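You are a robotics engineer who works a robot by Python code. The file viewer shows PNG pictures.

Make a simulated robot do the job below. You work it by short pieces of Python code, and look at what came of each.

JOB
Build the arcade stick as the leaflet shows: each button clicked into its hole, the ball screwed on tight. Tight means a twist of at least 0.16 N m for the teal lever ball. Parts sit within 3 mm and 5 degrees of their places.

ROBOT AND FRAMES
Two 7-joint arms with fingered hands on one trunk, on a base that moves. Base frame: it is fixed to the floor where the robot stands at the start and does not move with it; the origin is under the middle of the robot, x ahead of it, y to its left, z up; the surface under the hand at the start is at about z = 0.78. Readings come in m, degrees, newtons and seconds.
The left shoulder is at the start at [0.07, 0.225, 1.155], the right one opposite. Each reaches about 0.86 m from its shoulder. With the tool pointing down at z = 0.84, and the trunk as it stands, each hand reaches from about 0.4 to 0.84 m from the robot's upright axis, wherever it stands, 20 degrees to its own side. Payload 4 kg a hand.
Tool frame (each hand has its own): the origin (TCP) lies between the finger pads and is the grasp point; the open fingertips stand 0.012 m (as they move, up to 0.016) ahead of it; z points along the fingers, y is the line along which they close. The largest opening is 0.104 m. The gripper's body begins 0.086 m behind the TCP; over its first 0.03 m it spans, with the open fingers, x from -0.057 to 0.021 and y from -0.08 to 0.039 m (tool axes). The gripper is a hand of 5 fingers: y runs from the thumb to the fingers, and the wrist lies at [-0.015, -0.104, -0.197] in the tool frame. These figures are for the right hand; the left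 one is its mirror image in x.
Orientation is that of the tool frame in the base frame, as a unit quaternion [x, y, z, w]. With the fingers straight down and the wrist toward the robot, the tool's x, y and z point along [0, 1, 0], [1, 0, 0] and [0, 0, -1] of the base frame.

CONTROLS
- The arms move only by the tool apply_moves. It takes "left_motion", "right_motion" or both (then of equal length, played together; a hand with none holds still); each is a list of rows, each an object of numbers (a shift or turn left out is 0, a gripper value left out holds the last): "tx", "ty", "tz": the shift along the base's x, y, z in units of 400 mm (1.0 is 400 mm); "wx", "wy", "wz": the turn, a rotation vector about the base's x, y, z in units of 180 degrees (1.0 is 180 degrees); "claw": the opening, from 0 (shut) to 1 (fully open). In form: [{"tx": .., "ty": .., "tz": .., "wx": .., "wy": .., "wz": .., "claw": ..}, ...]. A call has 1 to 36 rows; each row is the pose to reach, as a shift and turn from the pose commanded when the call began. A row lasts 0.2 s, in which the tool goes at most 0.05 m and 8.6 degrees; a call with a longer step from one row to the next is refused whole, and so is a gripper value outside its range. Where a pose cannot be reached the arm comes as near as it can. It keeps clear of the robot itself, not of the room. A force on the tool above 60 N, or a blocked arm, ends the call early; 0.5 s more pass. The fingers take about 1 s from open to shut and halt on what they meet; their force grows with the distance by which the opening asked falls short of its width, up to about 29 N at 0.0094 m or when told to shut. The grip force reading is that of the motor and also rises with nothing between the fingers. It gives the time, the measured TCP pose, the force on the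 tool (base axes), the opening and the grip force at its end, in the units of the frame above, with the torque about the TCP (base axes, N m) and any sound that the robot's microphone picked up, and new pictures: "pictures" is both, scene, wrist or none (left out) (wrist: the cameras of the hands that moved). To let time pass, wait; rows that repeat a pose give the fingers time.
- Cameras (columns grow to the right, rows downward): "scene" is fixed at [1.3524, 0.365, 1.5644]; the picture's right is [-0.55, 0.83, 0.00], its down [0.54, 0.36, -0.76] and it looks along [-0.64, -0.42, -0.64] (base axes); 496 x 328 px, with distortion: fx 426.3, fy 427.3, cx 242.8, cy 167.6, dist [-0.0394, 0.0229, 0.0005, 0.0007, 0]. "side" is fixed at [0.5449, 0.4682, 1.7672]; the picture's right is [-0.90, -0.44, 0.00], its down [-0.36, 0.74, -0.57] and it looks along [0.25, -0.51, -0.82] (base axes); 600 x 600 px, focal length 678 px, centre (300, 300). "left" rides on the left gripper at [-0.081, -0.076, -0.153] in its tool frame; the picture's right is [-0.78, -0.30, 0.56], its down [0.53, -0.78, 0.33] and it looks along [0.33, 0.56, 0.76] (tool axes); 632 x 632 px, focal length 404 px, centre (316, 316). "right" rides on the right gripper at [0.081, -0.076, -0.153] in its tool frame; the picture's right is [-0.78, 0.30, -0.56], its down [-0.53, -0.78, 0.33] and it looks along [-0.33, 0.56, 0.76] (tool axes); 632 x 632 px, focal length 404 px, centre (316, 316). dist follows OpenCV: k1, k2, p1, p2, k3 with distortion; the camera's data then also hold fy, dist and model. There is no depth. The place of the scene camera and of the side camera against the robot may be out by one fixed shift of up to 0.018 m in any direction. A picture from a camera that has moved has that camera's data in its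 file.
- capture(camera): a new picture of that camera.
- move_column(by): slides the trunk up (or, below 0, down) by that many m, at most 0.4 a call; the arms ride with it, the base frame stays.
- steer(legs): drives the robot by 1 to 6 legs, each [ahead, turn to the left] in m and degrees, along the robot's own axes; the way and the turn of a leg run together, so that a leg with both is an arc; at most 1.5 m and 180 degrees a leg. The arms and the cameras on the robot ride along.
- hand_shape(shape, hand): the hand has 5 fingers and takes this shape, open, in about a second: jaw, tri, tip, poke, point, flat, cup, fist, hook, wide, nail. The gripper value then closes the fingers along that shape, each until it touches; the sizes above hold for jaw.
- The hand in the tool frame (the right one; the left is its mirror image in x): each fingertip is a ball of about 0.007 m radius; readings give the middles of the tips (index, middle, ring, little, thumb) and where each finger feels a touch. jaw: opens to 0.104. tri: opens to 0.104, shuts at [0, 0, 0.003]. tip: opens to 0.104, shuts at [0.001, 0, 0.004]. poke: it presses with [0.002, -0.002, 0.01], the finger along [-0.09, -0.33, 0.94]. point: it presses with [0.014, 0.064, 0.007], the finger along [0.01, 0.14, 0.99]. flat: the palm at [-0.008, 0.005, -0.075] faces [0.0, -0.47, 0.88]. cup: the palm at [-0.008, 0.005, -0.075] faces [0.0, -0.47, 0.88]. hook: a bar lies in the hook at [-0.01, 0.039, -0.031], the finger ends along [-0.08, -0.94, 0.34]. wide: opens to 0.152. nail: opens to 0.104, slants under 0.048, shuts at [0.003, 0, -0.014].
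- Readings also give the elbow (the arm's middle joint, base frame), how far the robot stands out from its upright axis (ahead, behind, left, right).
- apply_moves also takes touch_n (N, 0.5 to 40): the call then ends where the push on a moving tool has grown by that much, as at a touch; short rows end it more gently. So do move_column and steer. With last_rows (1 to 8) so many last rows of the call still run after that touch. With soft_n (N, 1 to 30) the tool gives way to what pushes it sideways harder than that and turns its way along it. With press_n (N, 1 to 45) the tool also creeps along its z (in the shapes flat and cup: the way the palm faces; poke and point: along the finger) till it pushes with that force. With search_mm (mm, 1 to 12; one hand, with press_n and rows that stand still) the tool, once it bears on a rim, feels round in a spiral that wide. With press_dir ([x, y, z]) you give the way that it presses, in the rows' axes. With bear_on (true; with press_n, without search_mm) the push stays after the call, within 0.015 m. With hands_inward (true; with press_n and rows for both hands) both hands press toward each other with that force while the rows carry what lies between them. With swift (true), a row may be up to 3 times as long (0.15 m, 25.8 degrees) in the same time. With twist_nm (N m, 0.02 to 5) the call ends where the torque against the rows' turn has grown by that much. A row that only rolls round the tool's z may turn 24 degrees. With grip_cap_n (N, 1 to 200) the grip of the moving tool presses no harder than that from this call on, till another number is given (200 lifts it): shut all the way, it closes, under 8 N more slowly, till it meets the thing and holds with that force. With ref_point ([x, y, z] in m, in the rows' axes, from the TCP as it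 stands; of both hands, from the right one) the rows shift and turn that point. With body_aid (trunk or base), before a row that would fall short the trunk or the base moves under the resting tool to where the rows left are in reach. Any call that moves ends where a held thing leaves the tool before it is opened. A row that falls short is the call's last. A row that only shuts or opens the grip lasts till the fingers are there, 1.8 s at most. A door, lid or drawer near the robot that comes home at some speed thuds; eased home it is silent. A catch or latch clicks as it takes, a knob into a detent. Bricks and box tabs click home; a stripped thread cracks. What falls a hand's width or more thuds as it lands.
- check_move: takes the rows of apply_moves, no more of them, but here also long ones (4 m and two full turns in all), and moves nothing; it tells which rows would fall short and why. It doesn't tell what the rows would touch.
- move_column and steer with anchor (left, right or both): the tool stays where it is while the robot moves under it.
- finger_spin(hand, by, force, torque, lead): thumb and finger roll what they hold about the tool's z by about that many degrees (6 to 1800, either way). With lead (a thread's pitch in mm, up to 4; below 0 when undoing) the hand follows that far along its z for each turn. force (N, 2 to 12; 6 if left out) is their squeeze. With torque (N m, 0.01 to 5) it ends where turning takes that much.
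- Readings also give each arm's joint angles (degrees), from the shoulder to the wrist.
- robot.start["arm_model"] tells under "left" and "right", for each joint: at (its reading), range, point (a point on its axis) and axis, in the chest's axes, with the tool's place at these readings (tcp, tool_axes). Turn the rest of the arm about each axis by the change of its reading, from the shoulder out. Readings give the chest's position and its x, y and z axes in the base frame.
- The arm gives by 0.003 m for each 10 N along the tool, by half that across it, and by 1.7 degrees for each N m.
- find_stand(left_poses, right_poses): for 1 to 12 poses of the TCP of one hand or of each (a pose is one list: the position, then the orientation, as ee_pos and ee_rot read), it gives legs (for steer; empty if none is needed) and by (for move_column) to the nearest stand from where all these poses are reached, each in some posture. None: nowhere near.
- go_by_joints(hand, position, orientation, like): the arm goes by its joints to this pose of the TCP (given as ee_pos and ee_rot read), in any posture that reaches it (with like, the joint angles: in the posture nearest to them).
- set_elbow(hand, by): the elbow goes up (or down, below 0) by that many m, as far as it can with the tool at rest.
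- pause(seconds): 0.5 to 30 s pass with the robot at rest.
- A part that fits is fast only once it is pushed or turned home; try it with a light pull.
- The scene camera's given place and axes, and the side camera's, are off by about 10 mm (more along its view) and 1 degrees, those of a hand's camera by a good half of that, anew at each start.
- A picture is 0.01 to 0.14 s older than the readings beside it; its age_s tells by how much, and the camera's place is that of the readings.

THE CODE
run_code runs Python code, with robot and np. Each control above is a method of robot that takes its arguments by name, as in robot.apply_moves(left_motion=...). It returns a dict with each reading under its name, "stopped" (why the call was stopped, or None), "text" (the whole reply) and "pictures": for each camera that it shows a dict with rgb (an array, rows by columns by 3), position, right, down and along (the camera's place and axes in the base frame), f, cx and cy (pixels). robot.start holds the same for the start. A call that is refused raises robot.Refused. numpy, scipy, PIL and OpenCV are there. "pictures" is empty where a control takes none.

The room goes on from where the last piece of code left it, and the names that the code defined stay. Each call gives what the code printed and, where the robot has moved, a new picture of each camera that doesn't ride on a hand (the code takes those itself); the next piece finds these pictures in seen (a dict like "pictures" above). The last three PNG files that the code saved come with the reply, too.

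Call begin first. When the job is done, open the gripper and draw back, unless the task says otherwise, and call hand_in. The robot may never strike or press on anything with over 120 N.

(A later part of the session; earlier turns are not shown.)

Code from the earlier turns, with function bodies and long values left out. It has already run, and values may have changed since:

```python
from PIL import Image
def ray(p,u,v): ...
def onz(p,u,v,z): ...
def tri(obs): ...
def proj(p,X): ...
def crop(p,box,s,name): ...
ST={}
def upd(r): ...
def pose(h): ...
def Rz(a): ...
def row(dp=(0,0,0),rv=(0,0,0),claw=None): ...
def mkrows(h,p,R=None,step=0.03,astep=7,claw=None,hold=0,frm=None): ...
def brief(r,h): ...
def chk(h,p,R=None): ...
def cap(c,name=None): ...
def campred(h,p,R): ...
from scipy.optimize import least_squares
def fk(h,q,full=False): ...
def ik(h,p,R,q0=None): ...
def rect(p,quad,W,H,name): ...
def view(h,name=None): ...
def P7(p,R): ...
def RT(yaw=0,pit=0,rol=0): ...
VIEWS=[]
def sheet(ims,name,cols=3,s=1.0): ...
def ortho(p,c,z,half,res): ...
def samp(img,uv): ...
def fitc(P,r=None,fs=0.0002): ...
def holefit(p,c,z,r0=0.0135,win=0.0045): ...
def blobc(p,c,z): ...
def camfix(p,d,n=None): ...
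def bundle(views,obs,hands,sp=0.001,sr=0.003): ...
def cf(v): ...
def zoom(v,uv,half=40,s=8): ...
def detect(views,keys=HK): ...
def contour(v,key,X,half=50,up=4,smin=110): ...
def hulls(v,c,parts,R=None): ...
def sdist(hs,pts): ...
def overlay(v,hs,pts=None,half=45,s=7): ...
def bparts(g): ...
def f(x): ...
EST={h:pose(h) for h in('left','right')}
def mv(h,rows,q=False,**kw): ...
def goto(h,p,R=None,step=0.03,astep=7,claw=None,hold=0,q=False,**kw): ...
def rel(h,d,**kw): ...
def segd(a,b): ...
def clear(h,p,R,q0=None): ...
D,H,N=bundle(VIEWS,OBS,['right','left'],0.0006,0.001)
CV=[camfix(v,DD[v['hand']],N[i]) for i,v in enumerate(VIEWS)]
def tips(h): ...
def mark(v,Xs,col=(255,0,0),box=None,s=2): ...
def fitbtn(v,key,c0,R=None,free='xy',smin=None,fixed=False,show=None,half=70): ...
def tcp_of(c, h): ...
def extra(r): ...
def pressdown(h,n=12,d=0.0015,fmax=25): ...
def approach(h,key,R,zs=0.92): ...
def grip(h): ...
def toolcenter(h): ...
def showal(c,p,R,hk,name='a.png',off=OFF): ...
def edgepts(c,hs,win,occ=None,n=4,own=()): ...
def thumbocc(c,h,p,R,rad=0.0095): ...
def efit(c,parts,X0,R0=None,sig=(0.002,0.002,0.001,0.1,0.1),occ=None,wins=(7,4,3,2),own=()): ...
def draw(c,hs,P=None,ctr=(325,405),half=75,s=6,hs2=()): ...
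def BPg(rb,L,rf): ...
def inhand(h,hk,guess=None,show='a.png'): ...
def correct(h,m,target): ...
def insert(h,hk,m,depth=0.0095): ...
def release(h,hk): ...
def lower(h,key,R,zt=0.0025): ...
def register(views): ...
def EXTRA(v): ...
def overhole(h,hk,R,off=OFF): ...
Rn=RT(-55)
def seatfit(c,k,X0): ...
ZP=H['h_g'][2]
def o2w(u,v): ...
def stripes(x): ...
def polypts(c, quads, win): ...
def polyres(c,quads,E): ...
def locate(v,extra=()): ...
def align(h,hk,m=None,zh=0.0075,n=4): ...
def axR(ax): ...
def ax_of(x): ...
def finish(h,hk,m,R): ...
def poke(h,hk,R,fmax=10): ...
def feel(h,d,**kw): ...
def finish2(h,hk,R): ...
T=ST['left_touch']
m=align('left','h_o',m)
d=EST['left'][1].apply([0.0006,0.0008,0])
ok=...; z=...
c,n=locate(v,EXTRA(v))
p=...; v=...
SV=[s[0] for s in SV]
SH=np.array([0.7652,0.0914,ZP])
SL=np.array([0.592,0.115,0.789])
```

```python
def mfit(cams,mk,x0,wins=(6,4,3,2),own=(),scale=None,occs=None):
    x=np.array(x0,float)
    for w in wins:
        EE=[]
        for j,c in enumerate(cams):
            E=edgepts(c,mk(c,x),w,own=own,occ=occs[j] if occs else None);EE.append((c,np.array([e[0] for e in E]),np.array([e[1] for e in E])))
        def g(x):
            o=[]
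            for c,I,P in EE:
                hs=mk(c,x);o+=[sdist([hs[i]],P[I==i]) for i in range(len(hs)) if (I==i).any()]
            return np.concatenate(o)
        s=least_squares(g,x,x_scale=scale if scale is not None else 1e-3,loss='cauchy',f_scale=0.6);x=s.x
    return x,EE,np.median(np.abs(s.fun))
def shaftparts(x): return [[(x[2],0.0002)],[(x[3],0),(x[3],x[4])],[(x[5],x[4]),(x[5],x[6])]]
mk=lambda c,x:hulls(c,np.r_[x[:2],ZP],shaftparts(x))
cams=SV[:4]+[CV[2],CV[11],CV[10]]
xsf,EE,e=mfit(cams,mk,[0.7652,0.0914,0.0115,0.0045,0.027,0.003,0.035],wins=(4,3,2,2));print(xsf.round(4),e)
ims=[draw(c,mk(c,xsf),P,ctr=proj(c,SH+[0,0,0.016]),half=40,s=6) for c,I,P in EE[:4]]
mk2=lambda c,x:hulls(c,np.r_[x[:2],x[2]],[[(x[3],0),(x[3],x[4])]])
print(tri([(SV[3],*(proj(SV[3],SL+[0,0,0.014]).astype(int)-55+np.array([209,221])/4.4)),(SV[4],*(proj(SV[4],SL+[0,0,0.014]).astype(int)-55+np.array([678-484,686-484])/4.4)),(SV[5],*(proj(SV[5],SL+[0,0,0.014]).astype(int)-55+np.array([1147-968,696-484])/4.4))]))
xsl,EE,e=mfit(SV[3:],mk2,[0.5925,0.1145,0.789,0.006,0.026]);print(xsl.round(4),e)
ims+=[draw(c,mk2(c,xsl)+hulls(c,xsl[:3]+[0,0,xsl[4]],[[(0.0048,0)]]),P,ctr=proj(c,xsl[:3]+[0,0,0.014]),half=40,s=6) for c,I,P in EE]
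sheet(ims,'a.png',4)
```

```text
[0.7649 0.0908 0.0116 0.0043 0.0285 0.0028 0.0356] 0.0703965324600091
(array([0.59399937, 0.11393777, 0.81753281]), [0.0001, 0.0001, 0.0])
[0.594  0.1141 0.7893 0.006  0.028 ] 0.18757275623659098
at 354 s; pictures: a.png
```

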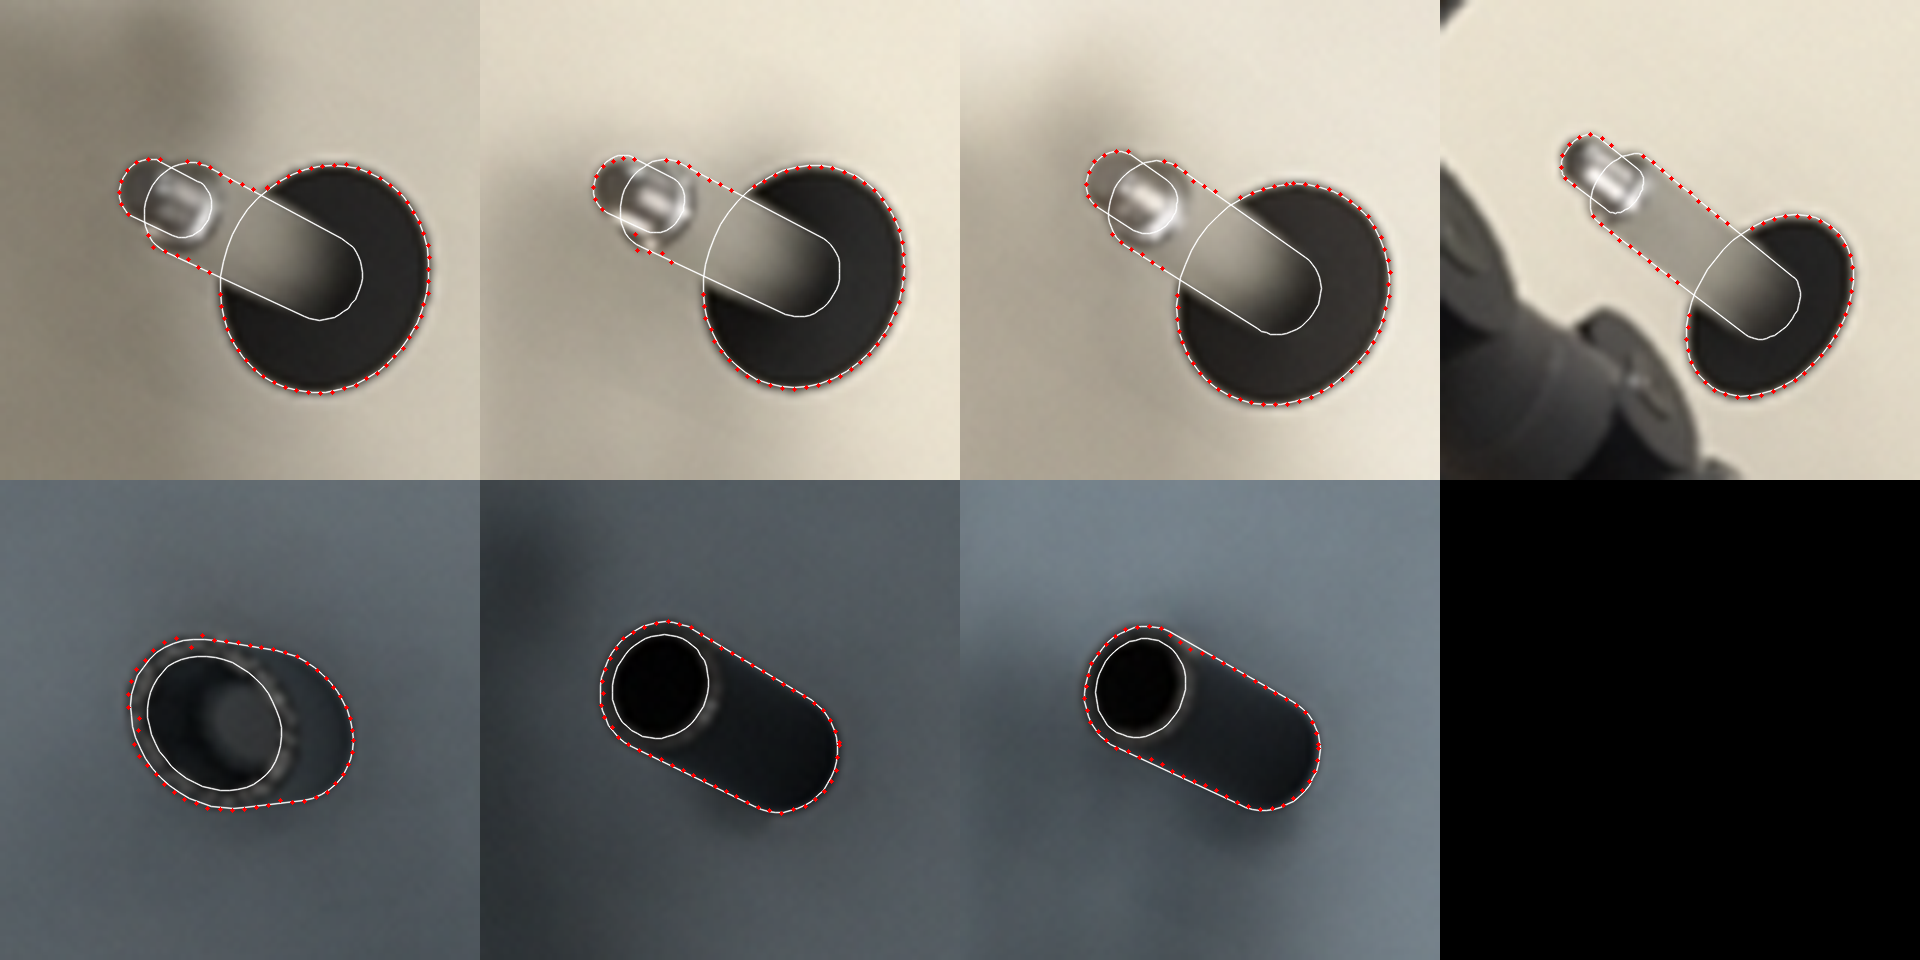

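```python
SH=np.r_[xsf[:2],ZP];SL=xsl[:3].copy();SP=[[(0.006,0),(0.006,0.028)]]
Rs=RT(-25)
r=goto('left',SL+[0,0,0.07],Rs,claw=0.26,hold=2,q=True)
r=goto('left',SL+[0,0,0.045],Rs,step=0.008,hold=2,q=True);print(r['left_fingertips'],r['left_width'])
def sleeve_rel(h='left'):
    v=view(h);c=cf(v);p,R=tcp_of(c,h)
    X,Rb,hs,P,e=efit(c,SP,SL,sig=(0.003,0.003,0.0005,0.003,0.003),occ=thumbocc(c,h,p,R),wins=(5,3,2))
    t=R.inv().apply(X-p);print('sleeve base in tool',t.round(4),round(e,2),p.round(4),EST[h][0].round(4));return t,R,draw(c,hs,P,half=70,s=6)
t,R,i1=sleeve_rel()
d=R.apply(t-[0,-0.0008,0.0255]);assert np.linalg.norm(d[:2])<0.003
r=rel('left',[d[0],d[1],0],q=True)
r=rel('left',[0,0,d[2]],step=0.004,hold=2,touch_n=2)
t,R,i2=sleeve_rel();sheet([i1,i2],'a.png',2)
```

```text
[[-0.0085, 0.0217, 0.0043], [0.0093, 0.0206, 0.0039], [0.0252, -0.0077, -0.0549], [0.0358, -0.0078, -0.0621], [-0.0002, -0.021, 0.0033]] 0.0257
sleeve base in tool [-0.0006  0.0003  0.0437] 0.15 [0.594  0.1131 0.8329] [0.5938 0.1139 0.8341]
left t 358.8 stop None pos [0.5946, 0.1142, 0.8153] rot [0.843, 0.538, 0.0, 0.001] F [-0.5, -0.7, -0.2] M [0.0, -0.01, 0.0] w 0.0257 g 0.1
    left_mean force : [0.1, 0.0, 0.38]
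    right_mean force : [0.36, -0.09, 0.38]
    left joints allow a turn about the tool's z of : [200.0, -130.0]
sleeve base in tool [-0.001  -0.0008  0.026 ] 0.36 [0.5938 0.1139 0.8151] [0.5946 0.1131 0.8158]
at 359 s; pictures: scene, side, a.png
```

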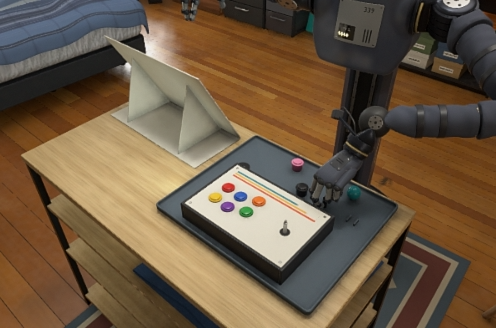

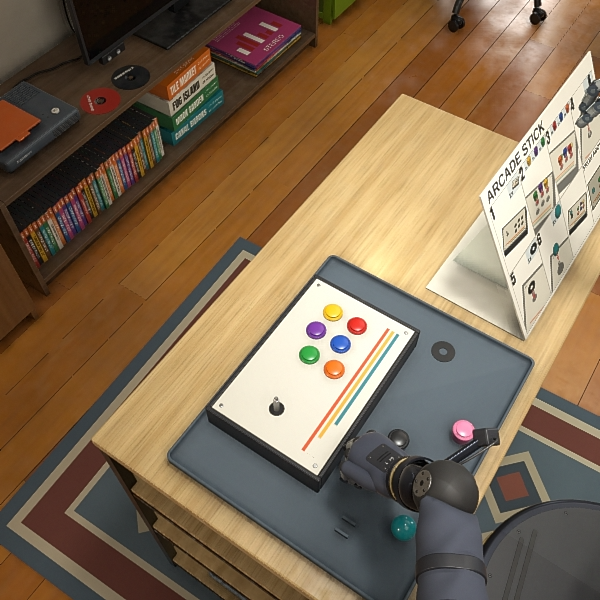

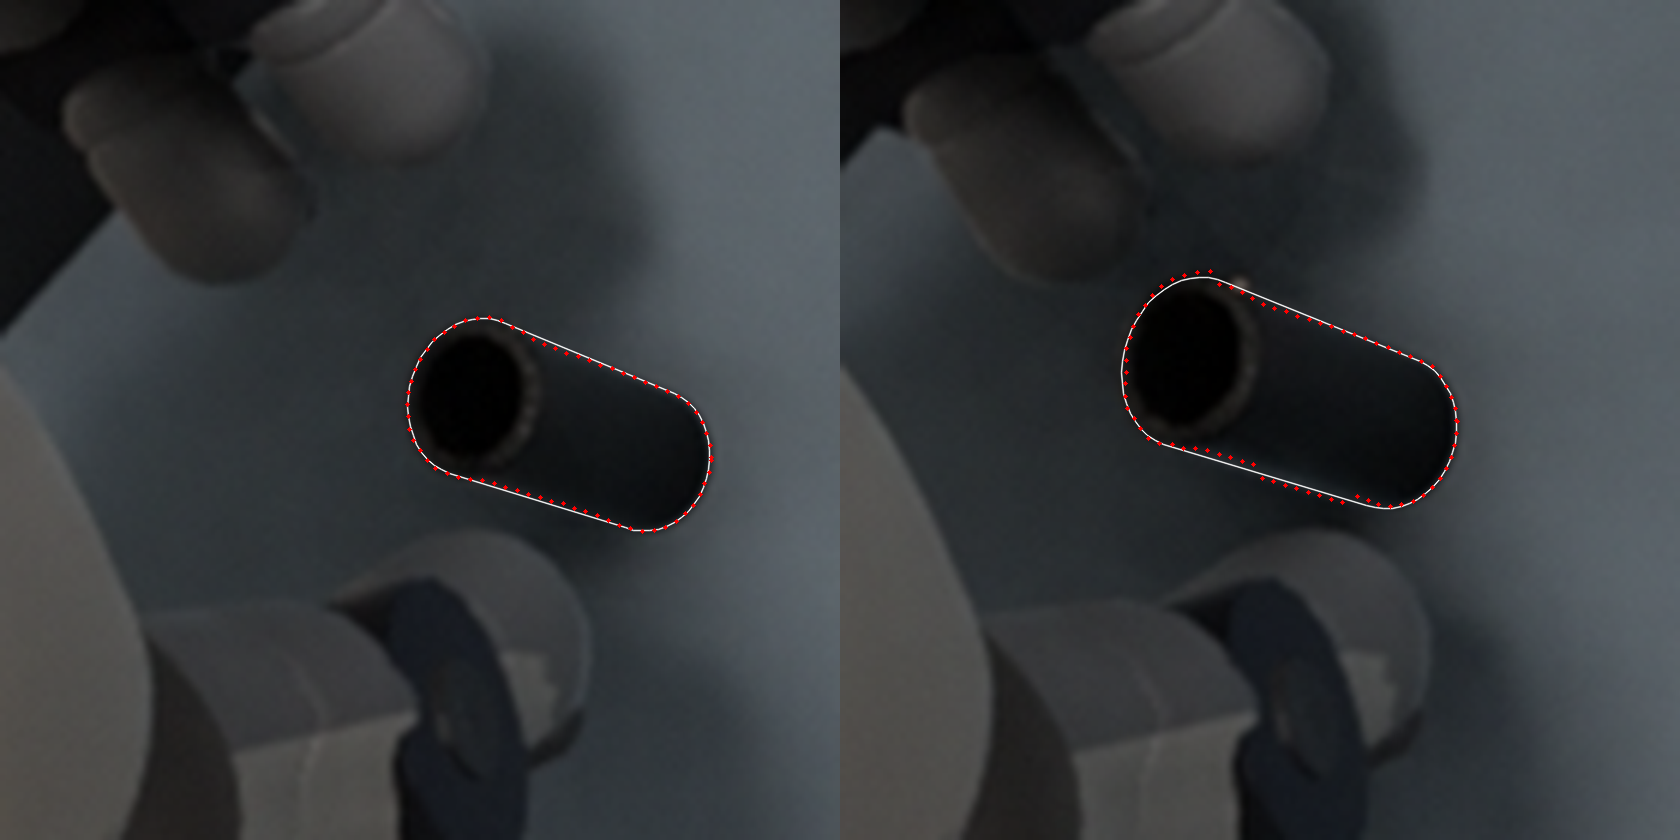

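```python
d=R.apply(t-[0.0003,0.0018,0.0245])
r=rel('left',d,hold=2,q=True)
t,R,i1=sleeve_rel()
r=mv('left',[row(claw=0.0)]*3,grip_cap_n=6);print(r['left_fingertips'])
va=view('left')
r=rel('left',(0,0,0.02),step=0.005,hold=1);print(r['left_fingertips'])
vb=view('left')
def bright(im,g=0.6): return Image.fromarray((255*(np.array(im)/255.)**g).astype('u1'))
sheet([bright(zoom(x,(325,405),65,5)) for x in(VIEWS[-3],va,vb)],'a.png',3)
```

```text
sleeve base in tool [0.     0.0006 0.0231] 0.25 [0.5901 0.1132 0.8122] [0.5919 0.1128 0.814 ]
left t 361.5 stop None pos [0.5927, 0.1119, 0.8132] rot [0.844, 0.537, 0.0, 0.001] F [0.5, 0.0, -0.4] M [-0.01, -0.04, 0.03] w 0.0037 g 5.9
    left_mean force : [0.33, 0.02, 0.26]
    left_touch : [[-0.0045, 0.003, 0.0037], [0.0054, 0.0054, 0.004], None, None, [-0.0008, -0.0047, 0.0032]]
    right_mean force : [-0.04, 0.07, -0.06]
    left joints allow a turn about the tool's z of : [200.0, -130.0]
[[-0.0087, 0.0055, 0.0039], [0.0079, 0.0091, 0.0036], [0.0254, -0.0072, -0.0629], [0.0364, -0.0062, -0.0673], [-0.0007, -0.0107, 0.0028]]
left t 362.9 stop None pos [0.5908, 0.1132, 0.835] rot [0.844, 0.537, 0.0, 0.001] F [-0.7, -0.6, -0.8] M [-0.02, 0.0, 0.02] w 0.0035 g 6.2
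    left_touch : [[-0.0051, 0.0031, 0.004], [0.0051, 0.005, 0.004], None, None, [-0.0004, -0.0043, 0.0025]]
    left joints allow a turn about the tool's z of : [210.0, -120.0]
[[-0.0087, 0.0055, 0.0039], [0.0079, 0.0091, 0.0036], [0.0251, -0.005, -0.0646], [0.0364, -0.0059, -0.071], [-0.0007, -0.0107, 0.0028]]
at 363 s; pictures: scene, side, a.png
```

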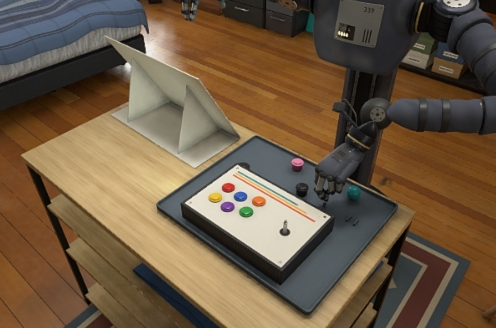

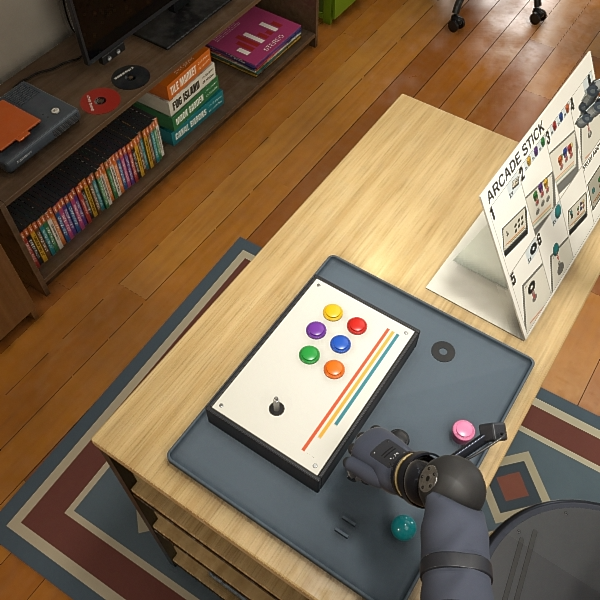

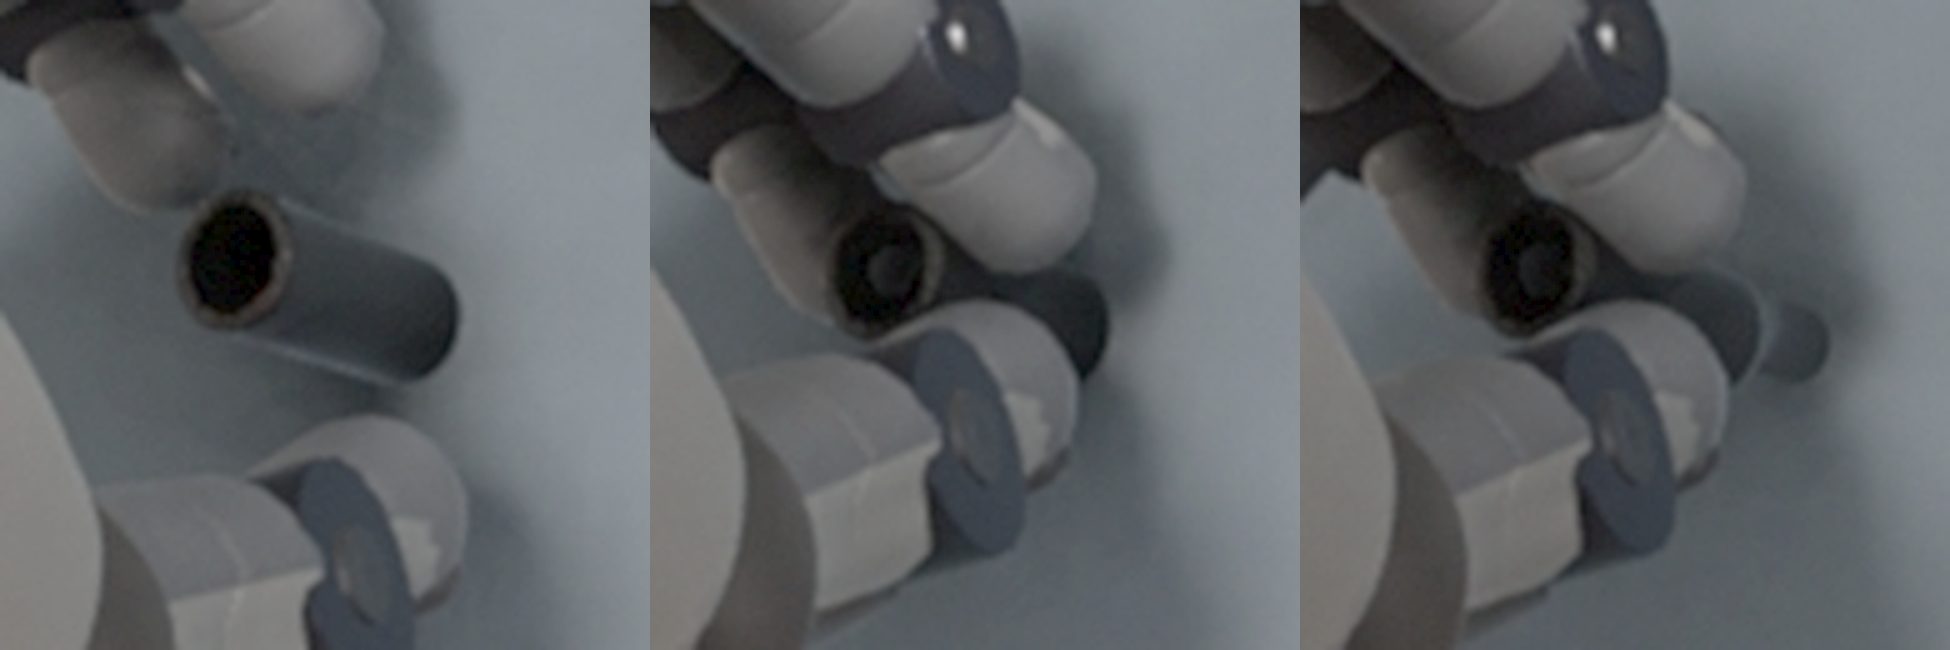

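```python
ZT=ZP+0.0356
sg=np.array([0.0002,0.0009,0.0236])
r=rel('left',(0,0,0.925-EST['left'][0][2]),step=0.015,q=True)
Rs2=RT(-45)
r=goto('left',np.r_[SH[:2],ZT+0.022]-Rs2.apply(sg),Rs2,step=0.02,astep=4,hold=2)
def shaft_loc(v,h='left',hide=None):
    c,n=locate(v,EXTRA(v));return c,n
def sleeve_hand(h='left',show='a.png'):
    v=view(h);c,n=shaft_loc(v);p,R=tcp_of(c,h)
    T=p+R.apply(np.array(ST[h+'_fingertips'][0]));uvI=proj(c,T);rI=0.0085*c['f']/((T-c['position'])@c['along'])
    to=thumbocc(c,h,p,R,0.0092)
    occ=lambda P:to(P)|(np.linalg.norm(P-uvI,axis=1)<rI)
    X,Rb,hs,P,e=efit(c,SP,p+R.apply(sg),sig=(0.001,0.001,0.0004,0.03,0.03),occ=occ,wins=(3,2,2))
    ax=Rb.apply([0,0,1]);print(n,'tcp',p.round(4),'base in tool',R.inv().apply(X-p).round(4),'tilt',np.degrees(ax[:2]).round(1),round(e,2),'base-stud top',(X-np.r_[SH[:2],ZT]).round(4))
    im=draw(c,hs,P,ctr=(345,410),half=60,s=8,hs2=hulls(c,SH,shaftparts(xsf)))
    sheet([bright(im,0.7),bright(zoom(c,(345,410),60,8),0.7)],show,2)
    return dict(p=p,R=R,bot=X,ax=ax,c=c)
m=sleeve_hand()
```

```text
left t 367.1 stop None pos [0.7624, 0.0915, 0.9196] rot [0.924, 0.382, 0.0, -0.002] F [-0.7, 0.4, -0.5] M [0.0, 0.0, 0.02] w 0.0037 g 6.6
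    left_mean force : [0.27, -0.06, -0.21]
    left_touch : [[-0.0037, 0.0047, 0.0048], [0.0049, 0.005, 0.0045], None, None, [0.0001, -0.0055, 0.0028]]
    right_mean force : [0.31, 0.67, -0.23]
    left joints allow a turn about the tool's z of : [50.0, -130.0]
(6, 86, 0.24) tcp [0.7629 0.0919 0.921 ] base in tool [ 0.0014 -0.0004  0.0236] tilt [ 0.6 -2.7] 0.13 base-stud top [-0.0013  0.0024  0.0217]
at 367 s; pictures: scene, side, a.png
```

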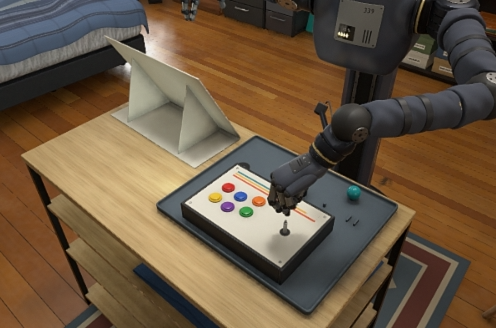

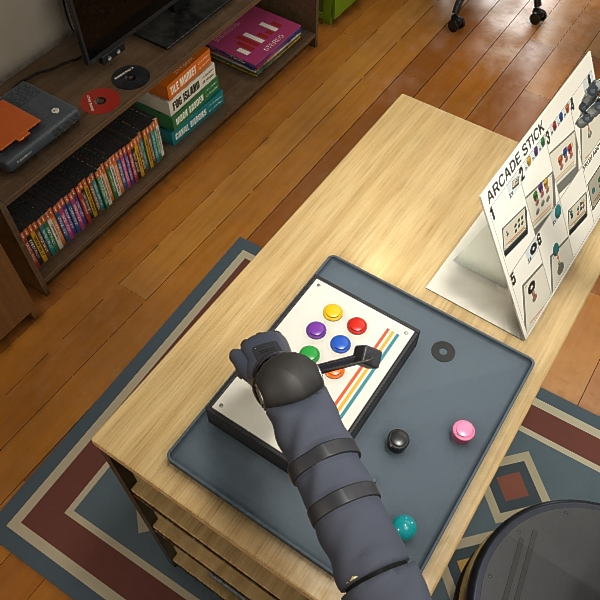

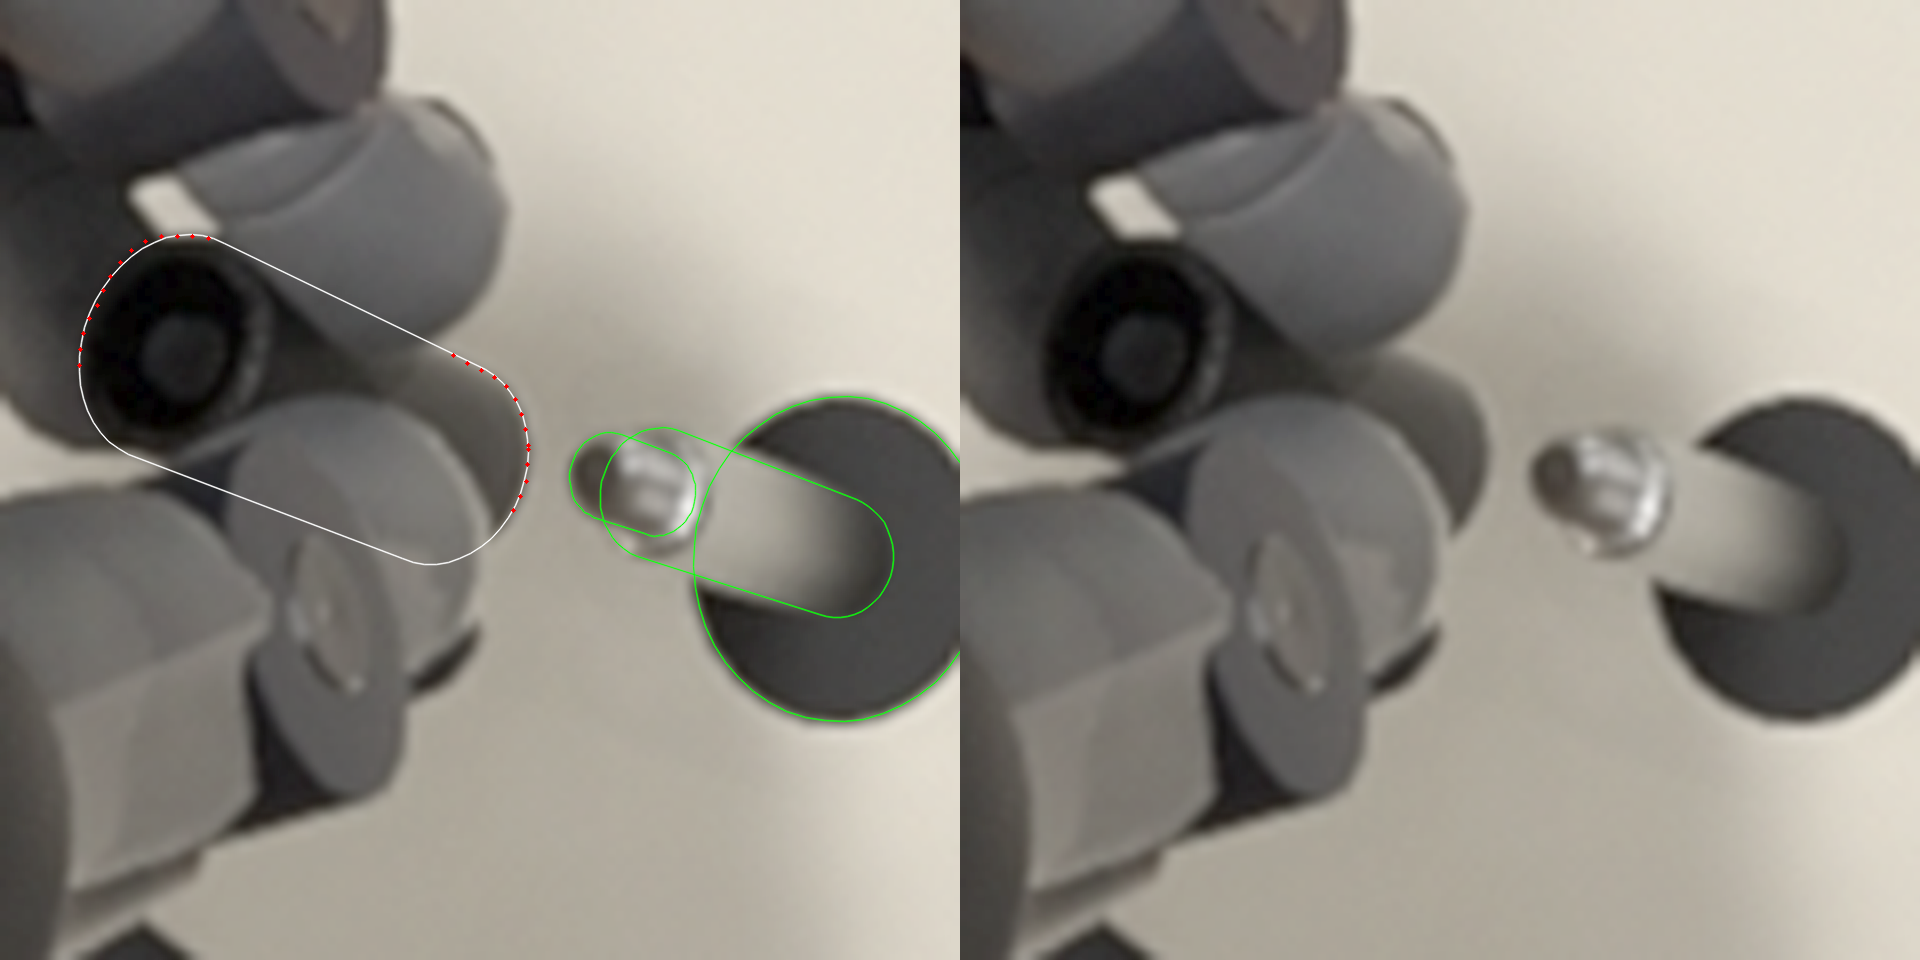

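```python
m['ax']=m['ax']*[0.7,0.7,1]
correct('left',m,np.r_[SH[:2],ZT+0.012])
sg=np.array([0.0011,-0.0001,0.0236])
m=sleeve_hand(show='b.png')
m['ax']=np.array([0,0,1.])
correct('left',m,np.r_[SH[:2],ZT+0.004])
m=sleeve_hand()
```

```text
(6, 82, 0.23) tcp [0.7656 0.0908 0.9115] base in tool [ 0.0013 -0.      0.0236] tilt [ 0.2 -0.2] 0.14 base-stud top [0.0016 0.0002 0.0122]
(6, 86, 0.3) tcp [0.7635 0.0904 0.9022] base in tool [ 0.0013 -0.      0.0236] tilt [ 0.4 -0.3] 0.21 base-stud top [-0.0004 -0.0003  0.0029]
at 369 s; pictures: scene, side, b.png, a.png
```

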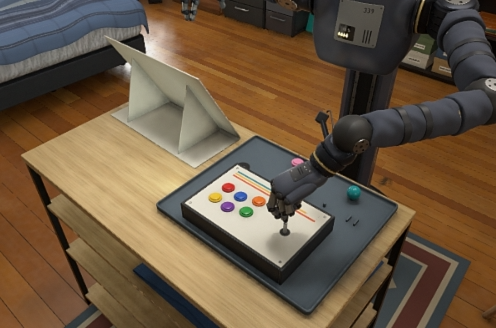

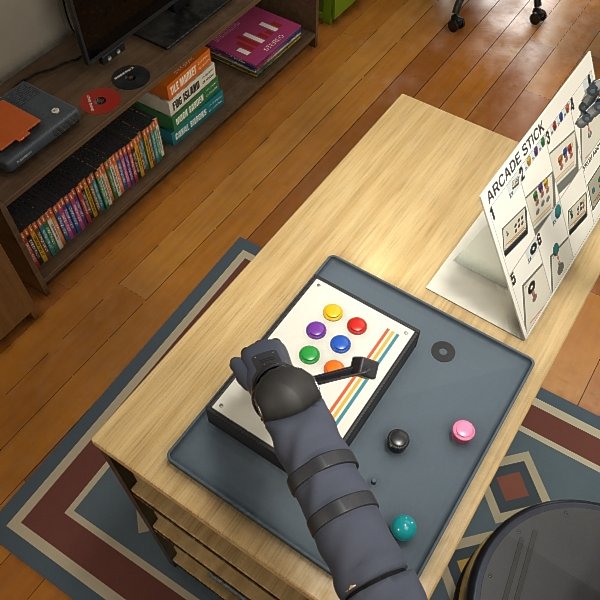

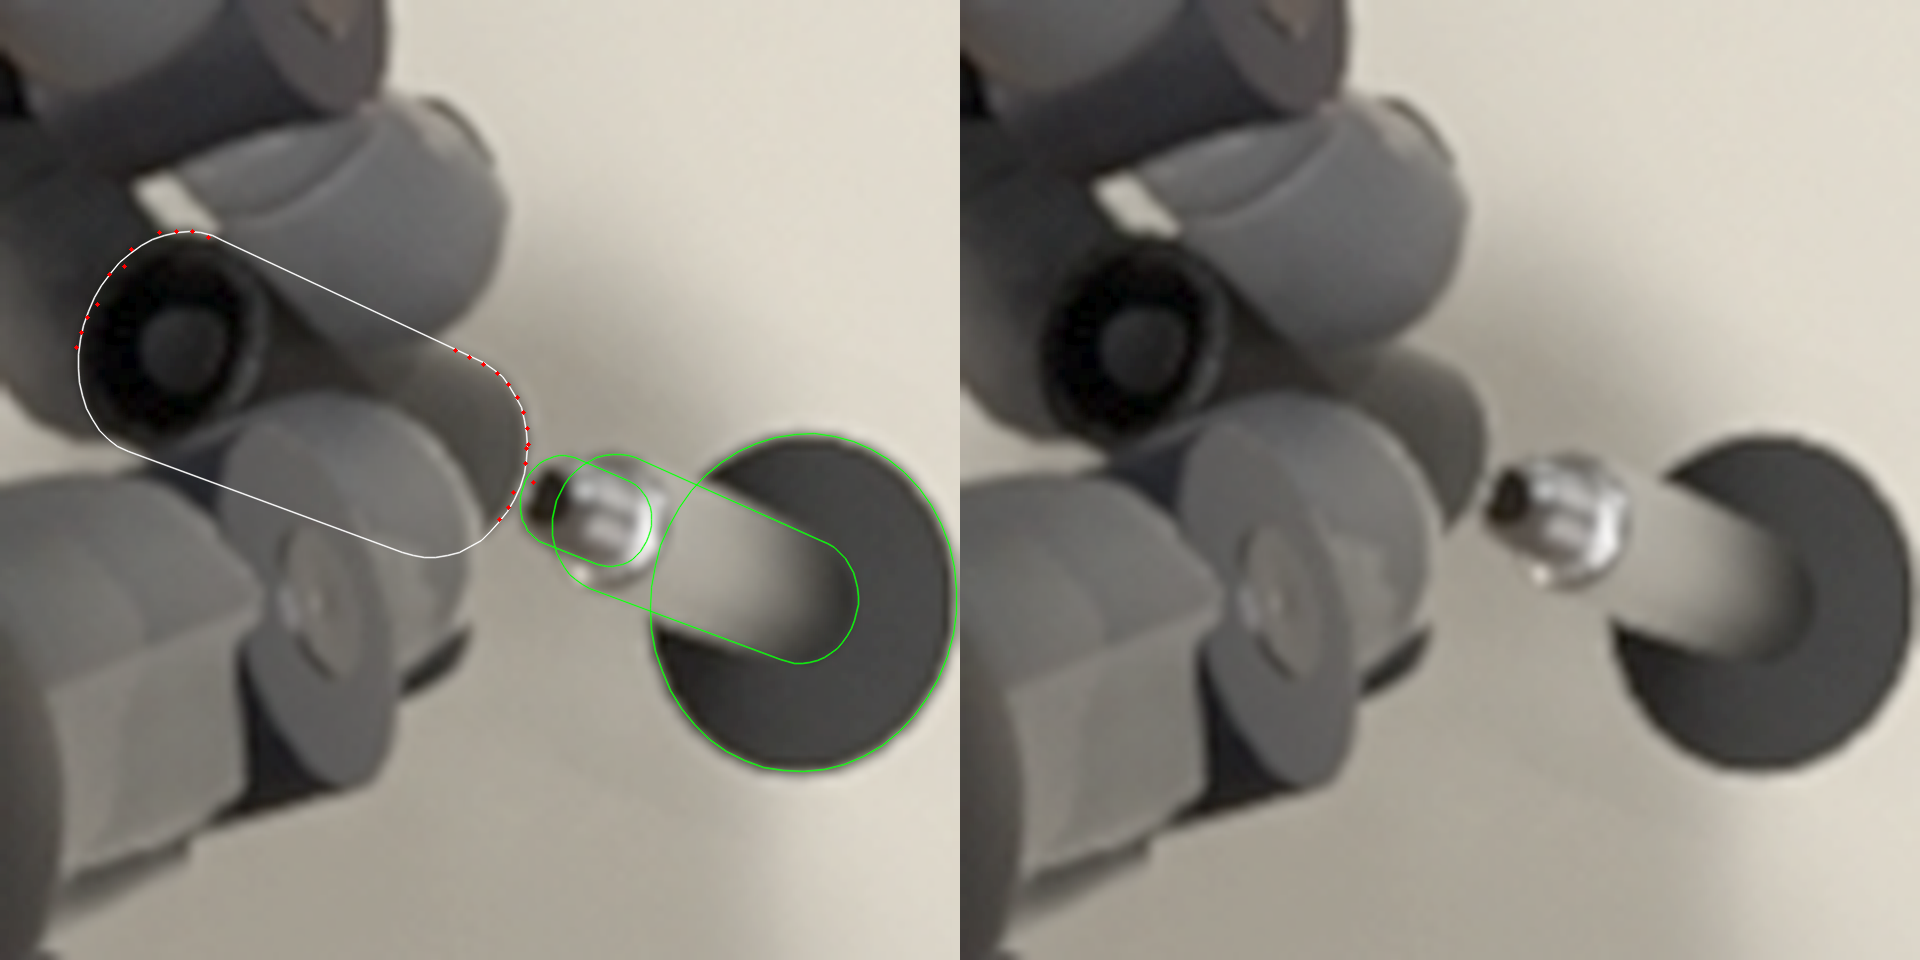

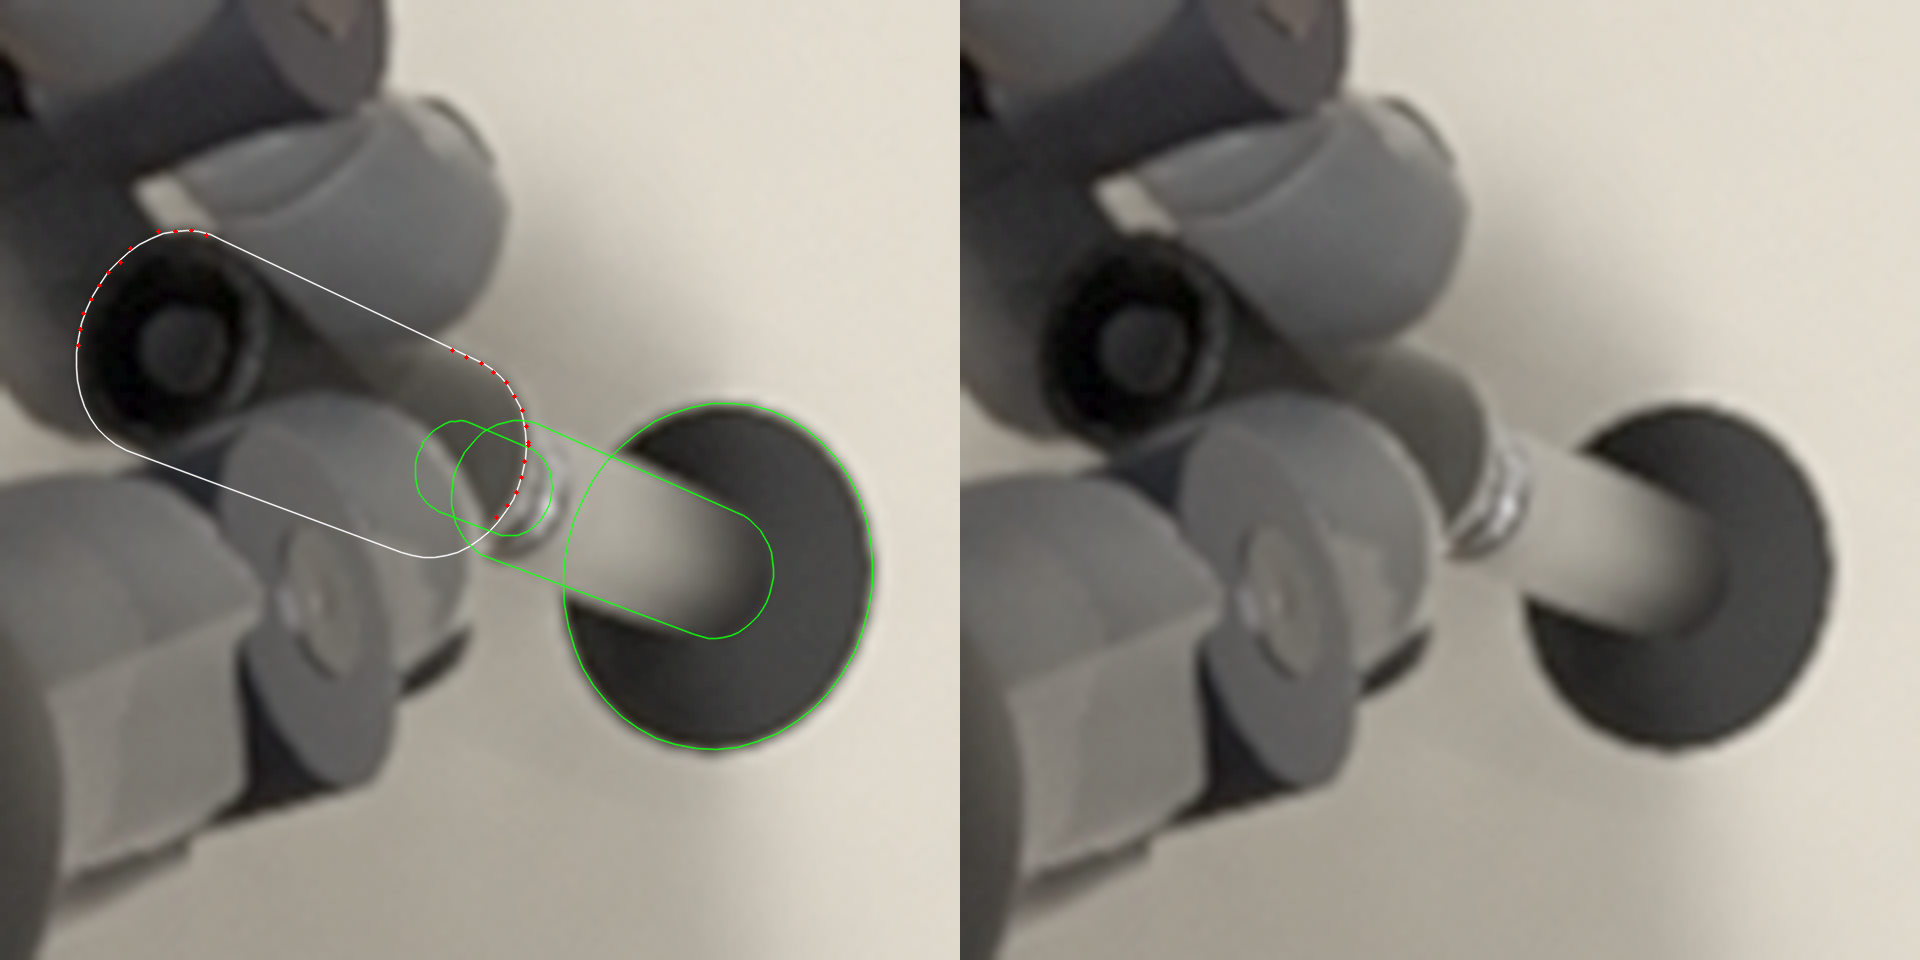

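```python
r=rel('left',(0.0003,0.0002,-0.006),step=0.0015,hold=1,touch_n=2,q=True)
for i in range(8):
    F=feel('left',(0,0,-0.0015))
    if F[2]>1.5 or np.linalg.norm(F[:2])>2.5: break
m=sleeve_hand()
```

```text
[ 0.   0.  -1.5] [0.7634, 0.0897, 0.895] F [0.01 0.16 0.17] Ftool [ 0.1 -0.1 -0.2] M [-0.01, 0.0, -0.02] {'left_touch': [[-0.004, 0.0039, 0.004], [0.005, 0.0055, 0.0037], None, None, [0.0007, -0.0036, 0.003]]}
[ 0.   0.  -1.5] [0.7648, 0.0905, 0.8937] F [-0.06  0.43  0.19] Ftool [ 0.3 -0.3 -0.2] M [-0.02, -0.01, 0.0] {'left_touch': [[-0.0041, 0.0038, 0.0041], [0.0055, 0.0057, 0.0034], None, None, [-0.0002, -0.0028, 0.0031]]}
[ 0.   0.  -1.5] [0.7636, 0.0891, 0.8927] F [-0.19  0.3  -0.24] Ftool [ 0.1 -0.4  0.2] M [0.02, -0.01, -0.03] {'left_touch': [[-0.0041, 0.0039, 0.0041], [0.0048, 0.0045, 0.0041], None, None, [0.0001, -0.004, 0.0028]]}
[ 0.   0.  -1.5] [0.7637, 0.09, 0.8915] F [-0.52  0.21 -0.03] Ftool [-0.2 -0.5  0. ] M [-0.02, -0.03, 0.0] {'left_touch': [[-0.0035, 0.0037, 0.0039], [0.0053, 0.0052, 0.0039], None, None, [0.0001, -0.0037, 0.0027]]}
[ 0.   0.  -1.5] [0.7627, 0.09, 0.8901] F [-0.38  0.29 -0.54] Ftool [-0.1 -0.5  0.5] M [0.01, -0.03, 0.03] {'left_touch': [[-0.0042, 0.0043, 0.0036], [0.0059, 0.0056, 0.0038], None, None, [0.0001, -0.0031, 0.0029]]}
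[ 0.   0.  -1.5] [0.7641, 0.0896, 0.8884] F [-0.05  0.19 -0.17] Ftool [ 0.1 -0.2  0.2] M [0.0, -0.01, 0.02] {'left_touch': [[-0.0036, 0.0036, 0.0043], [0.0049, 0.0052, 0.0039], None, None, [-0.0003, -0.0043, 0.0032]]}
[ 0.   0.  -1.5] [0.7646, 0.0885, 0.8869] F [-0.68  0.03  0.29] Ftool [-0.5 -0.5 -0.3] M [0.01, 0.02, 0.03] {'left_touch': [[-0.0041, 0.0042, 0.0036], [0.0053, 0.0059, 0.0032], None, None, [0.0003, -0.0044, 0.0022]]}
[ 0.   0.  -1.5] [0.7634, 0.091, 0.8854] F [-0.91  0.45  0.41] Ftool [-0.3 -1.  -0.4] M [0.01, 0.01, -0.02] {'left_touch': [[-0.0039, 0.0037, 0.0039], [0.005, 0.0058, 0.0032], None, None, [0.0002, -0.0038, 0.0032]]}
(6, 85, 0.27) tcp [0.7643 0.0905 0.8851] base in tool [ 0.0013 -0.0012  0.0236] tilt [ 3.6 -3. ] 0.2 base-stud top [-0.0005  0.0007 -0.0143]
at 381 s; pictures: scene, side, a.png
```

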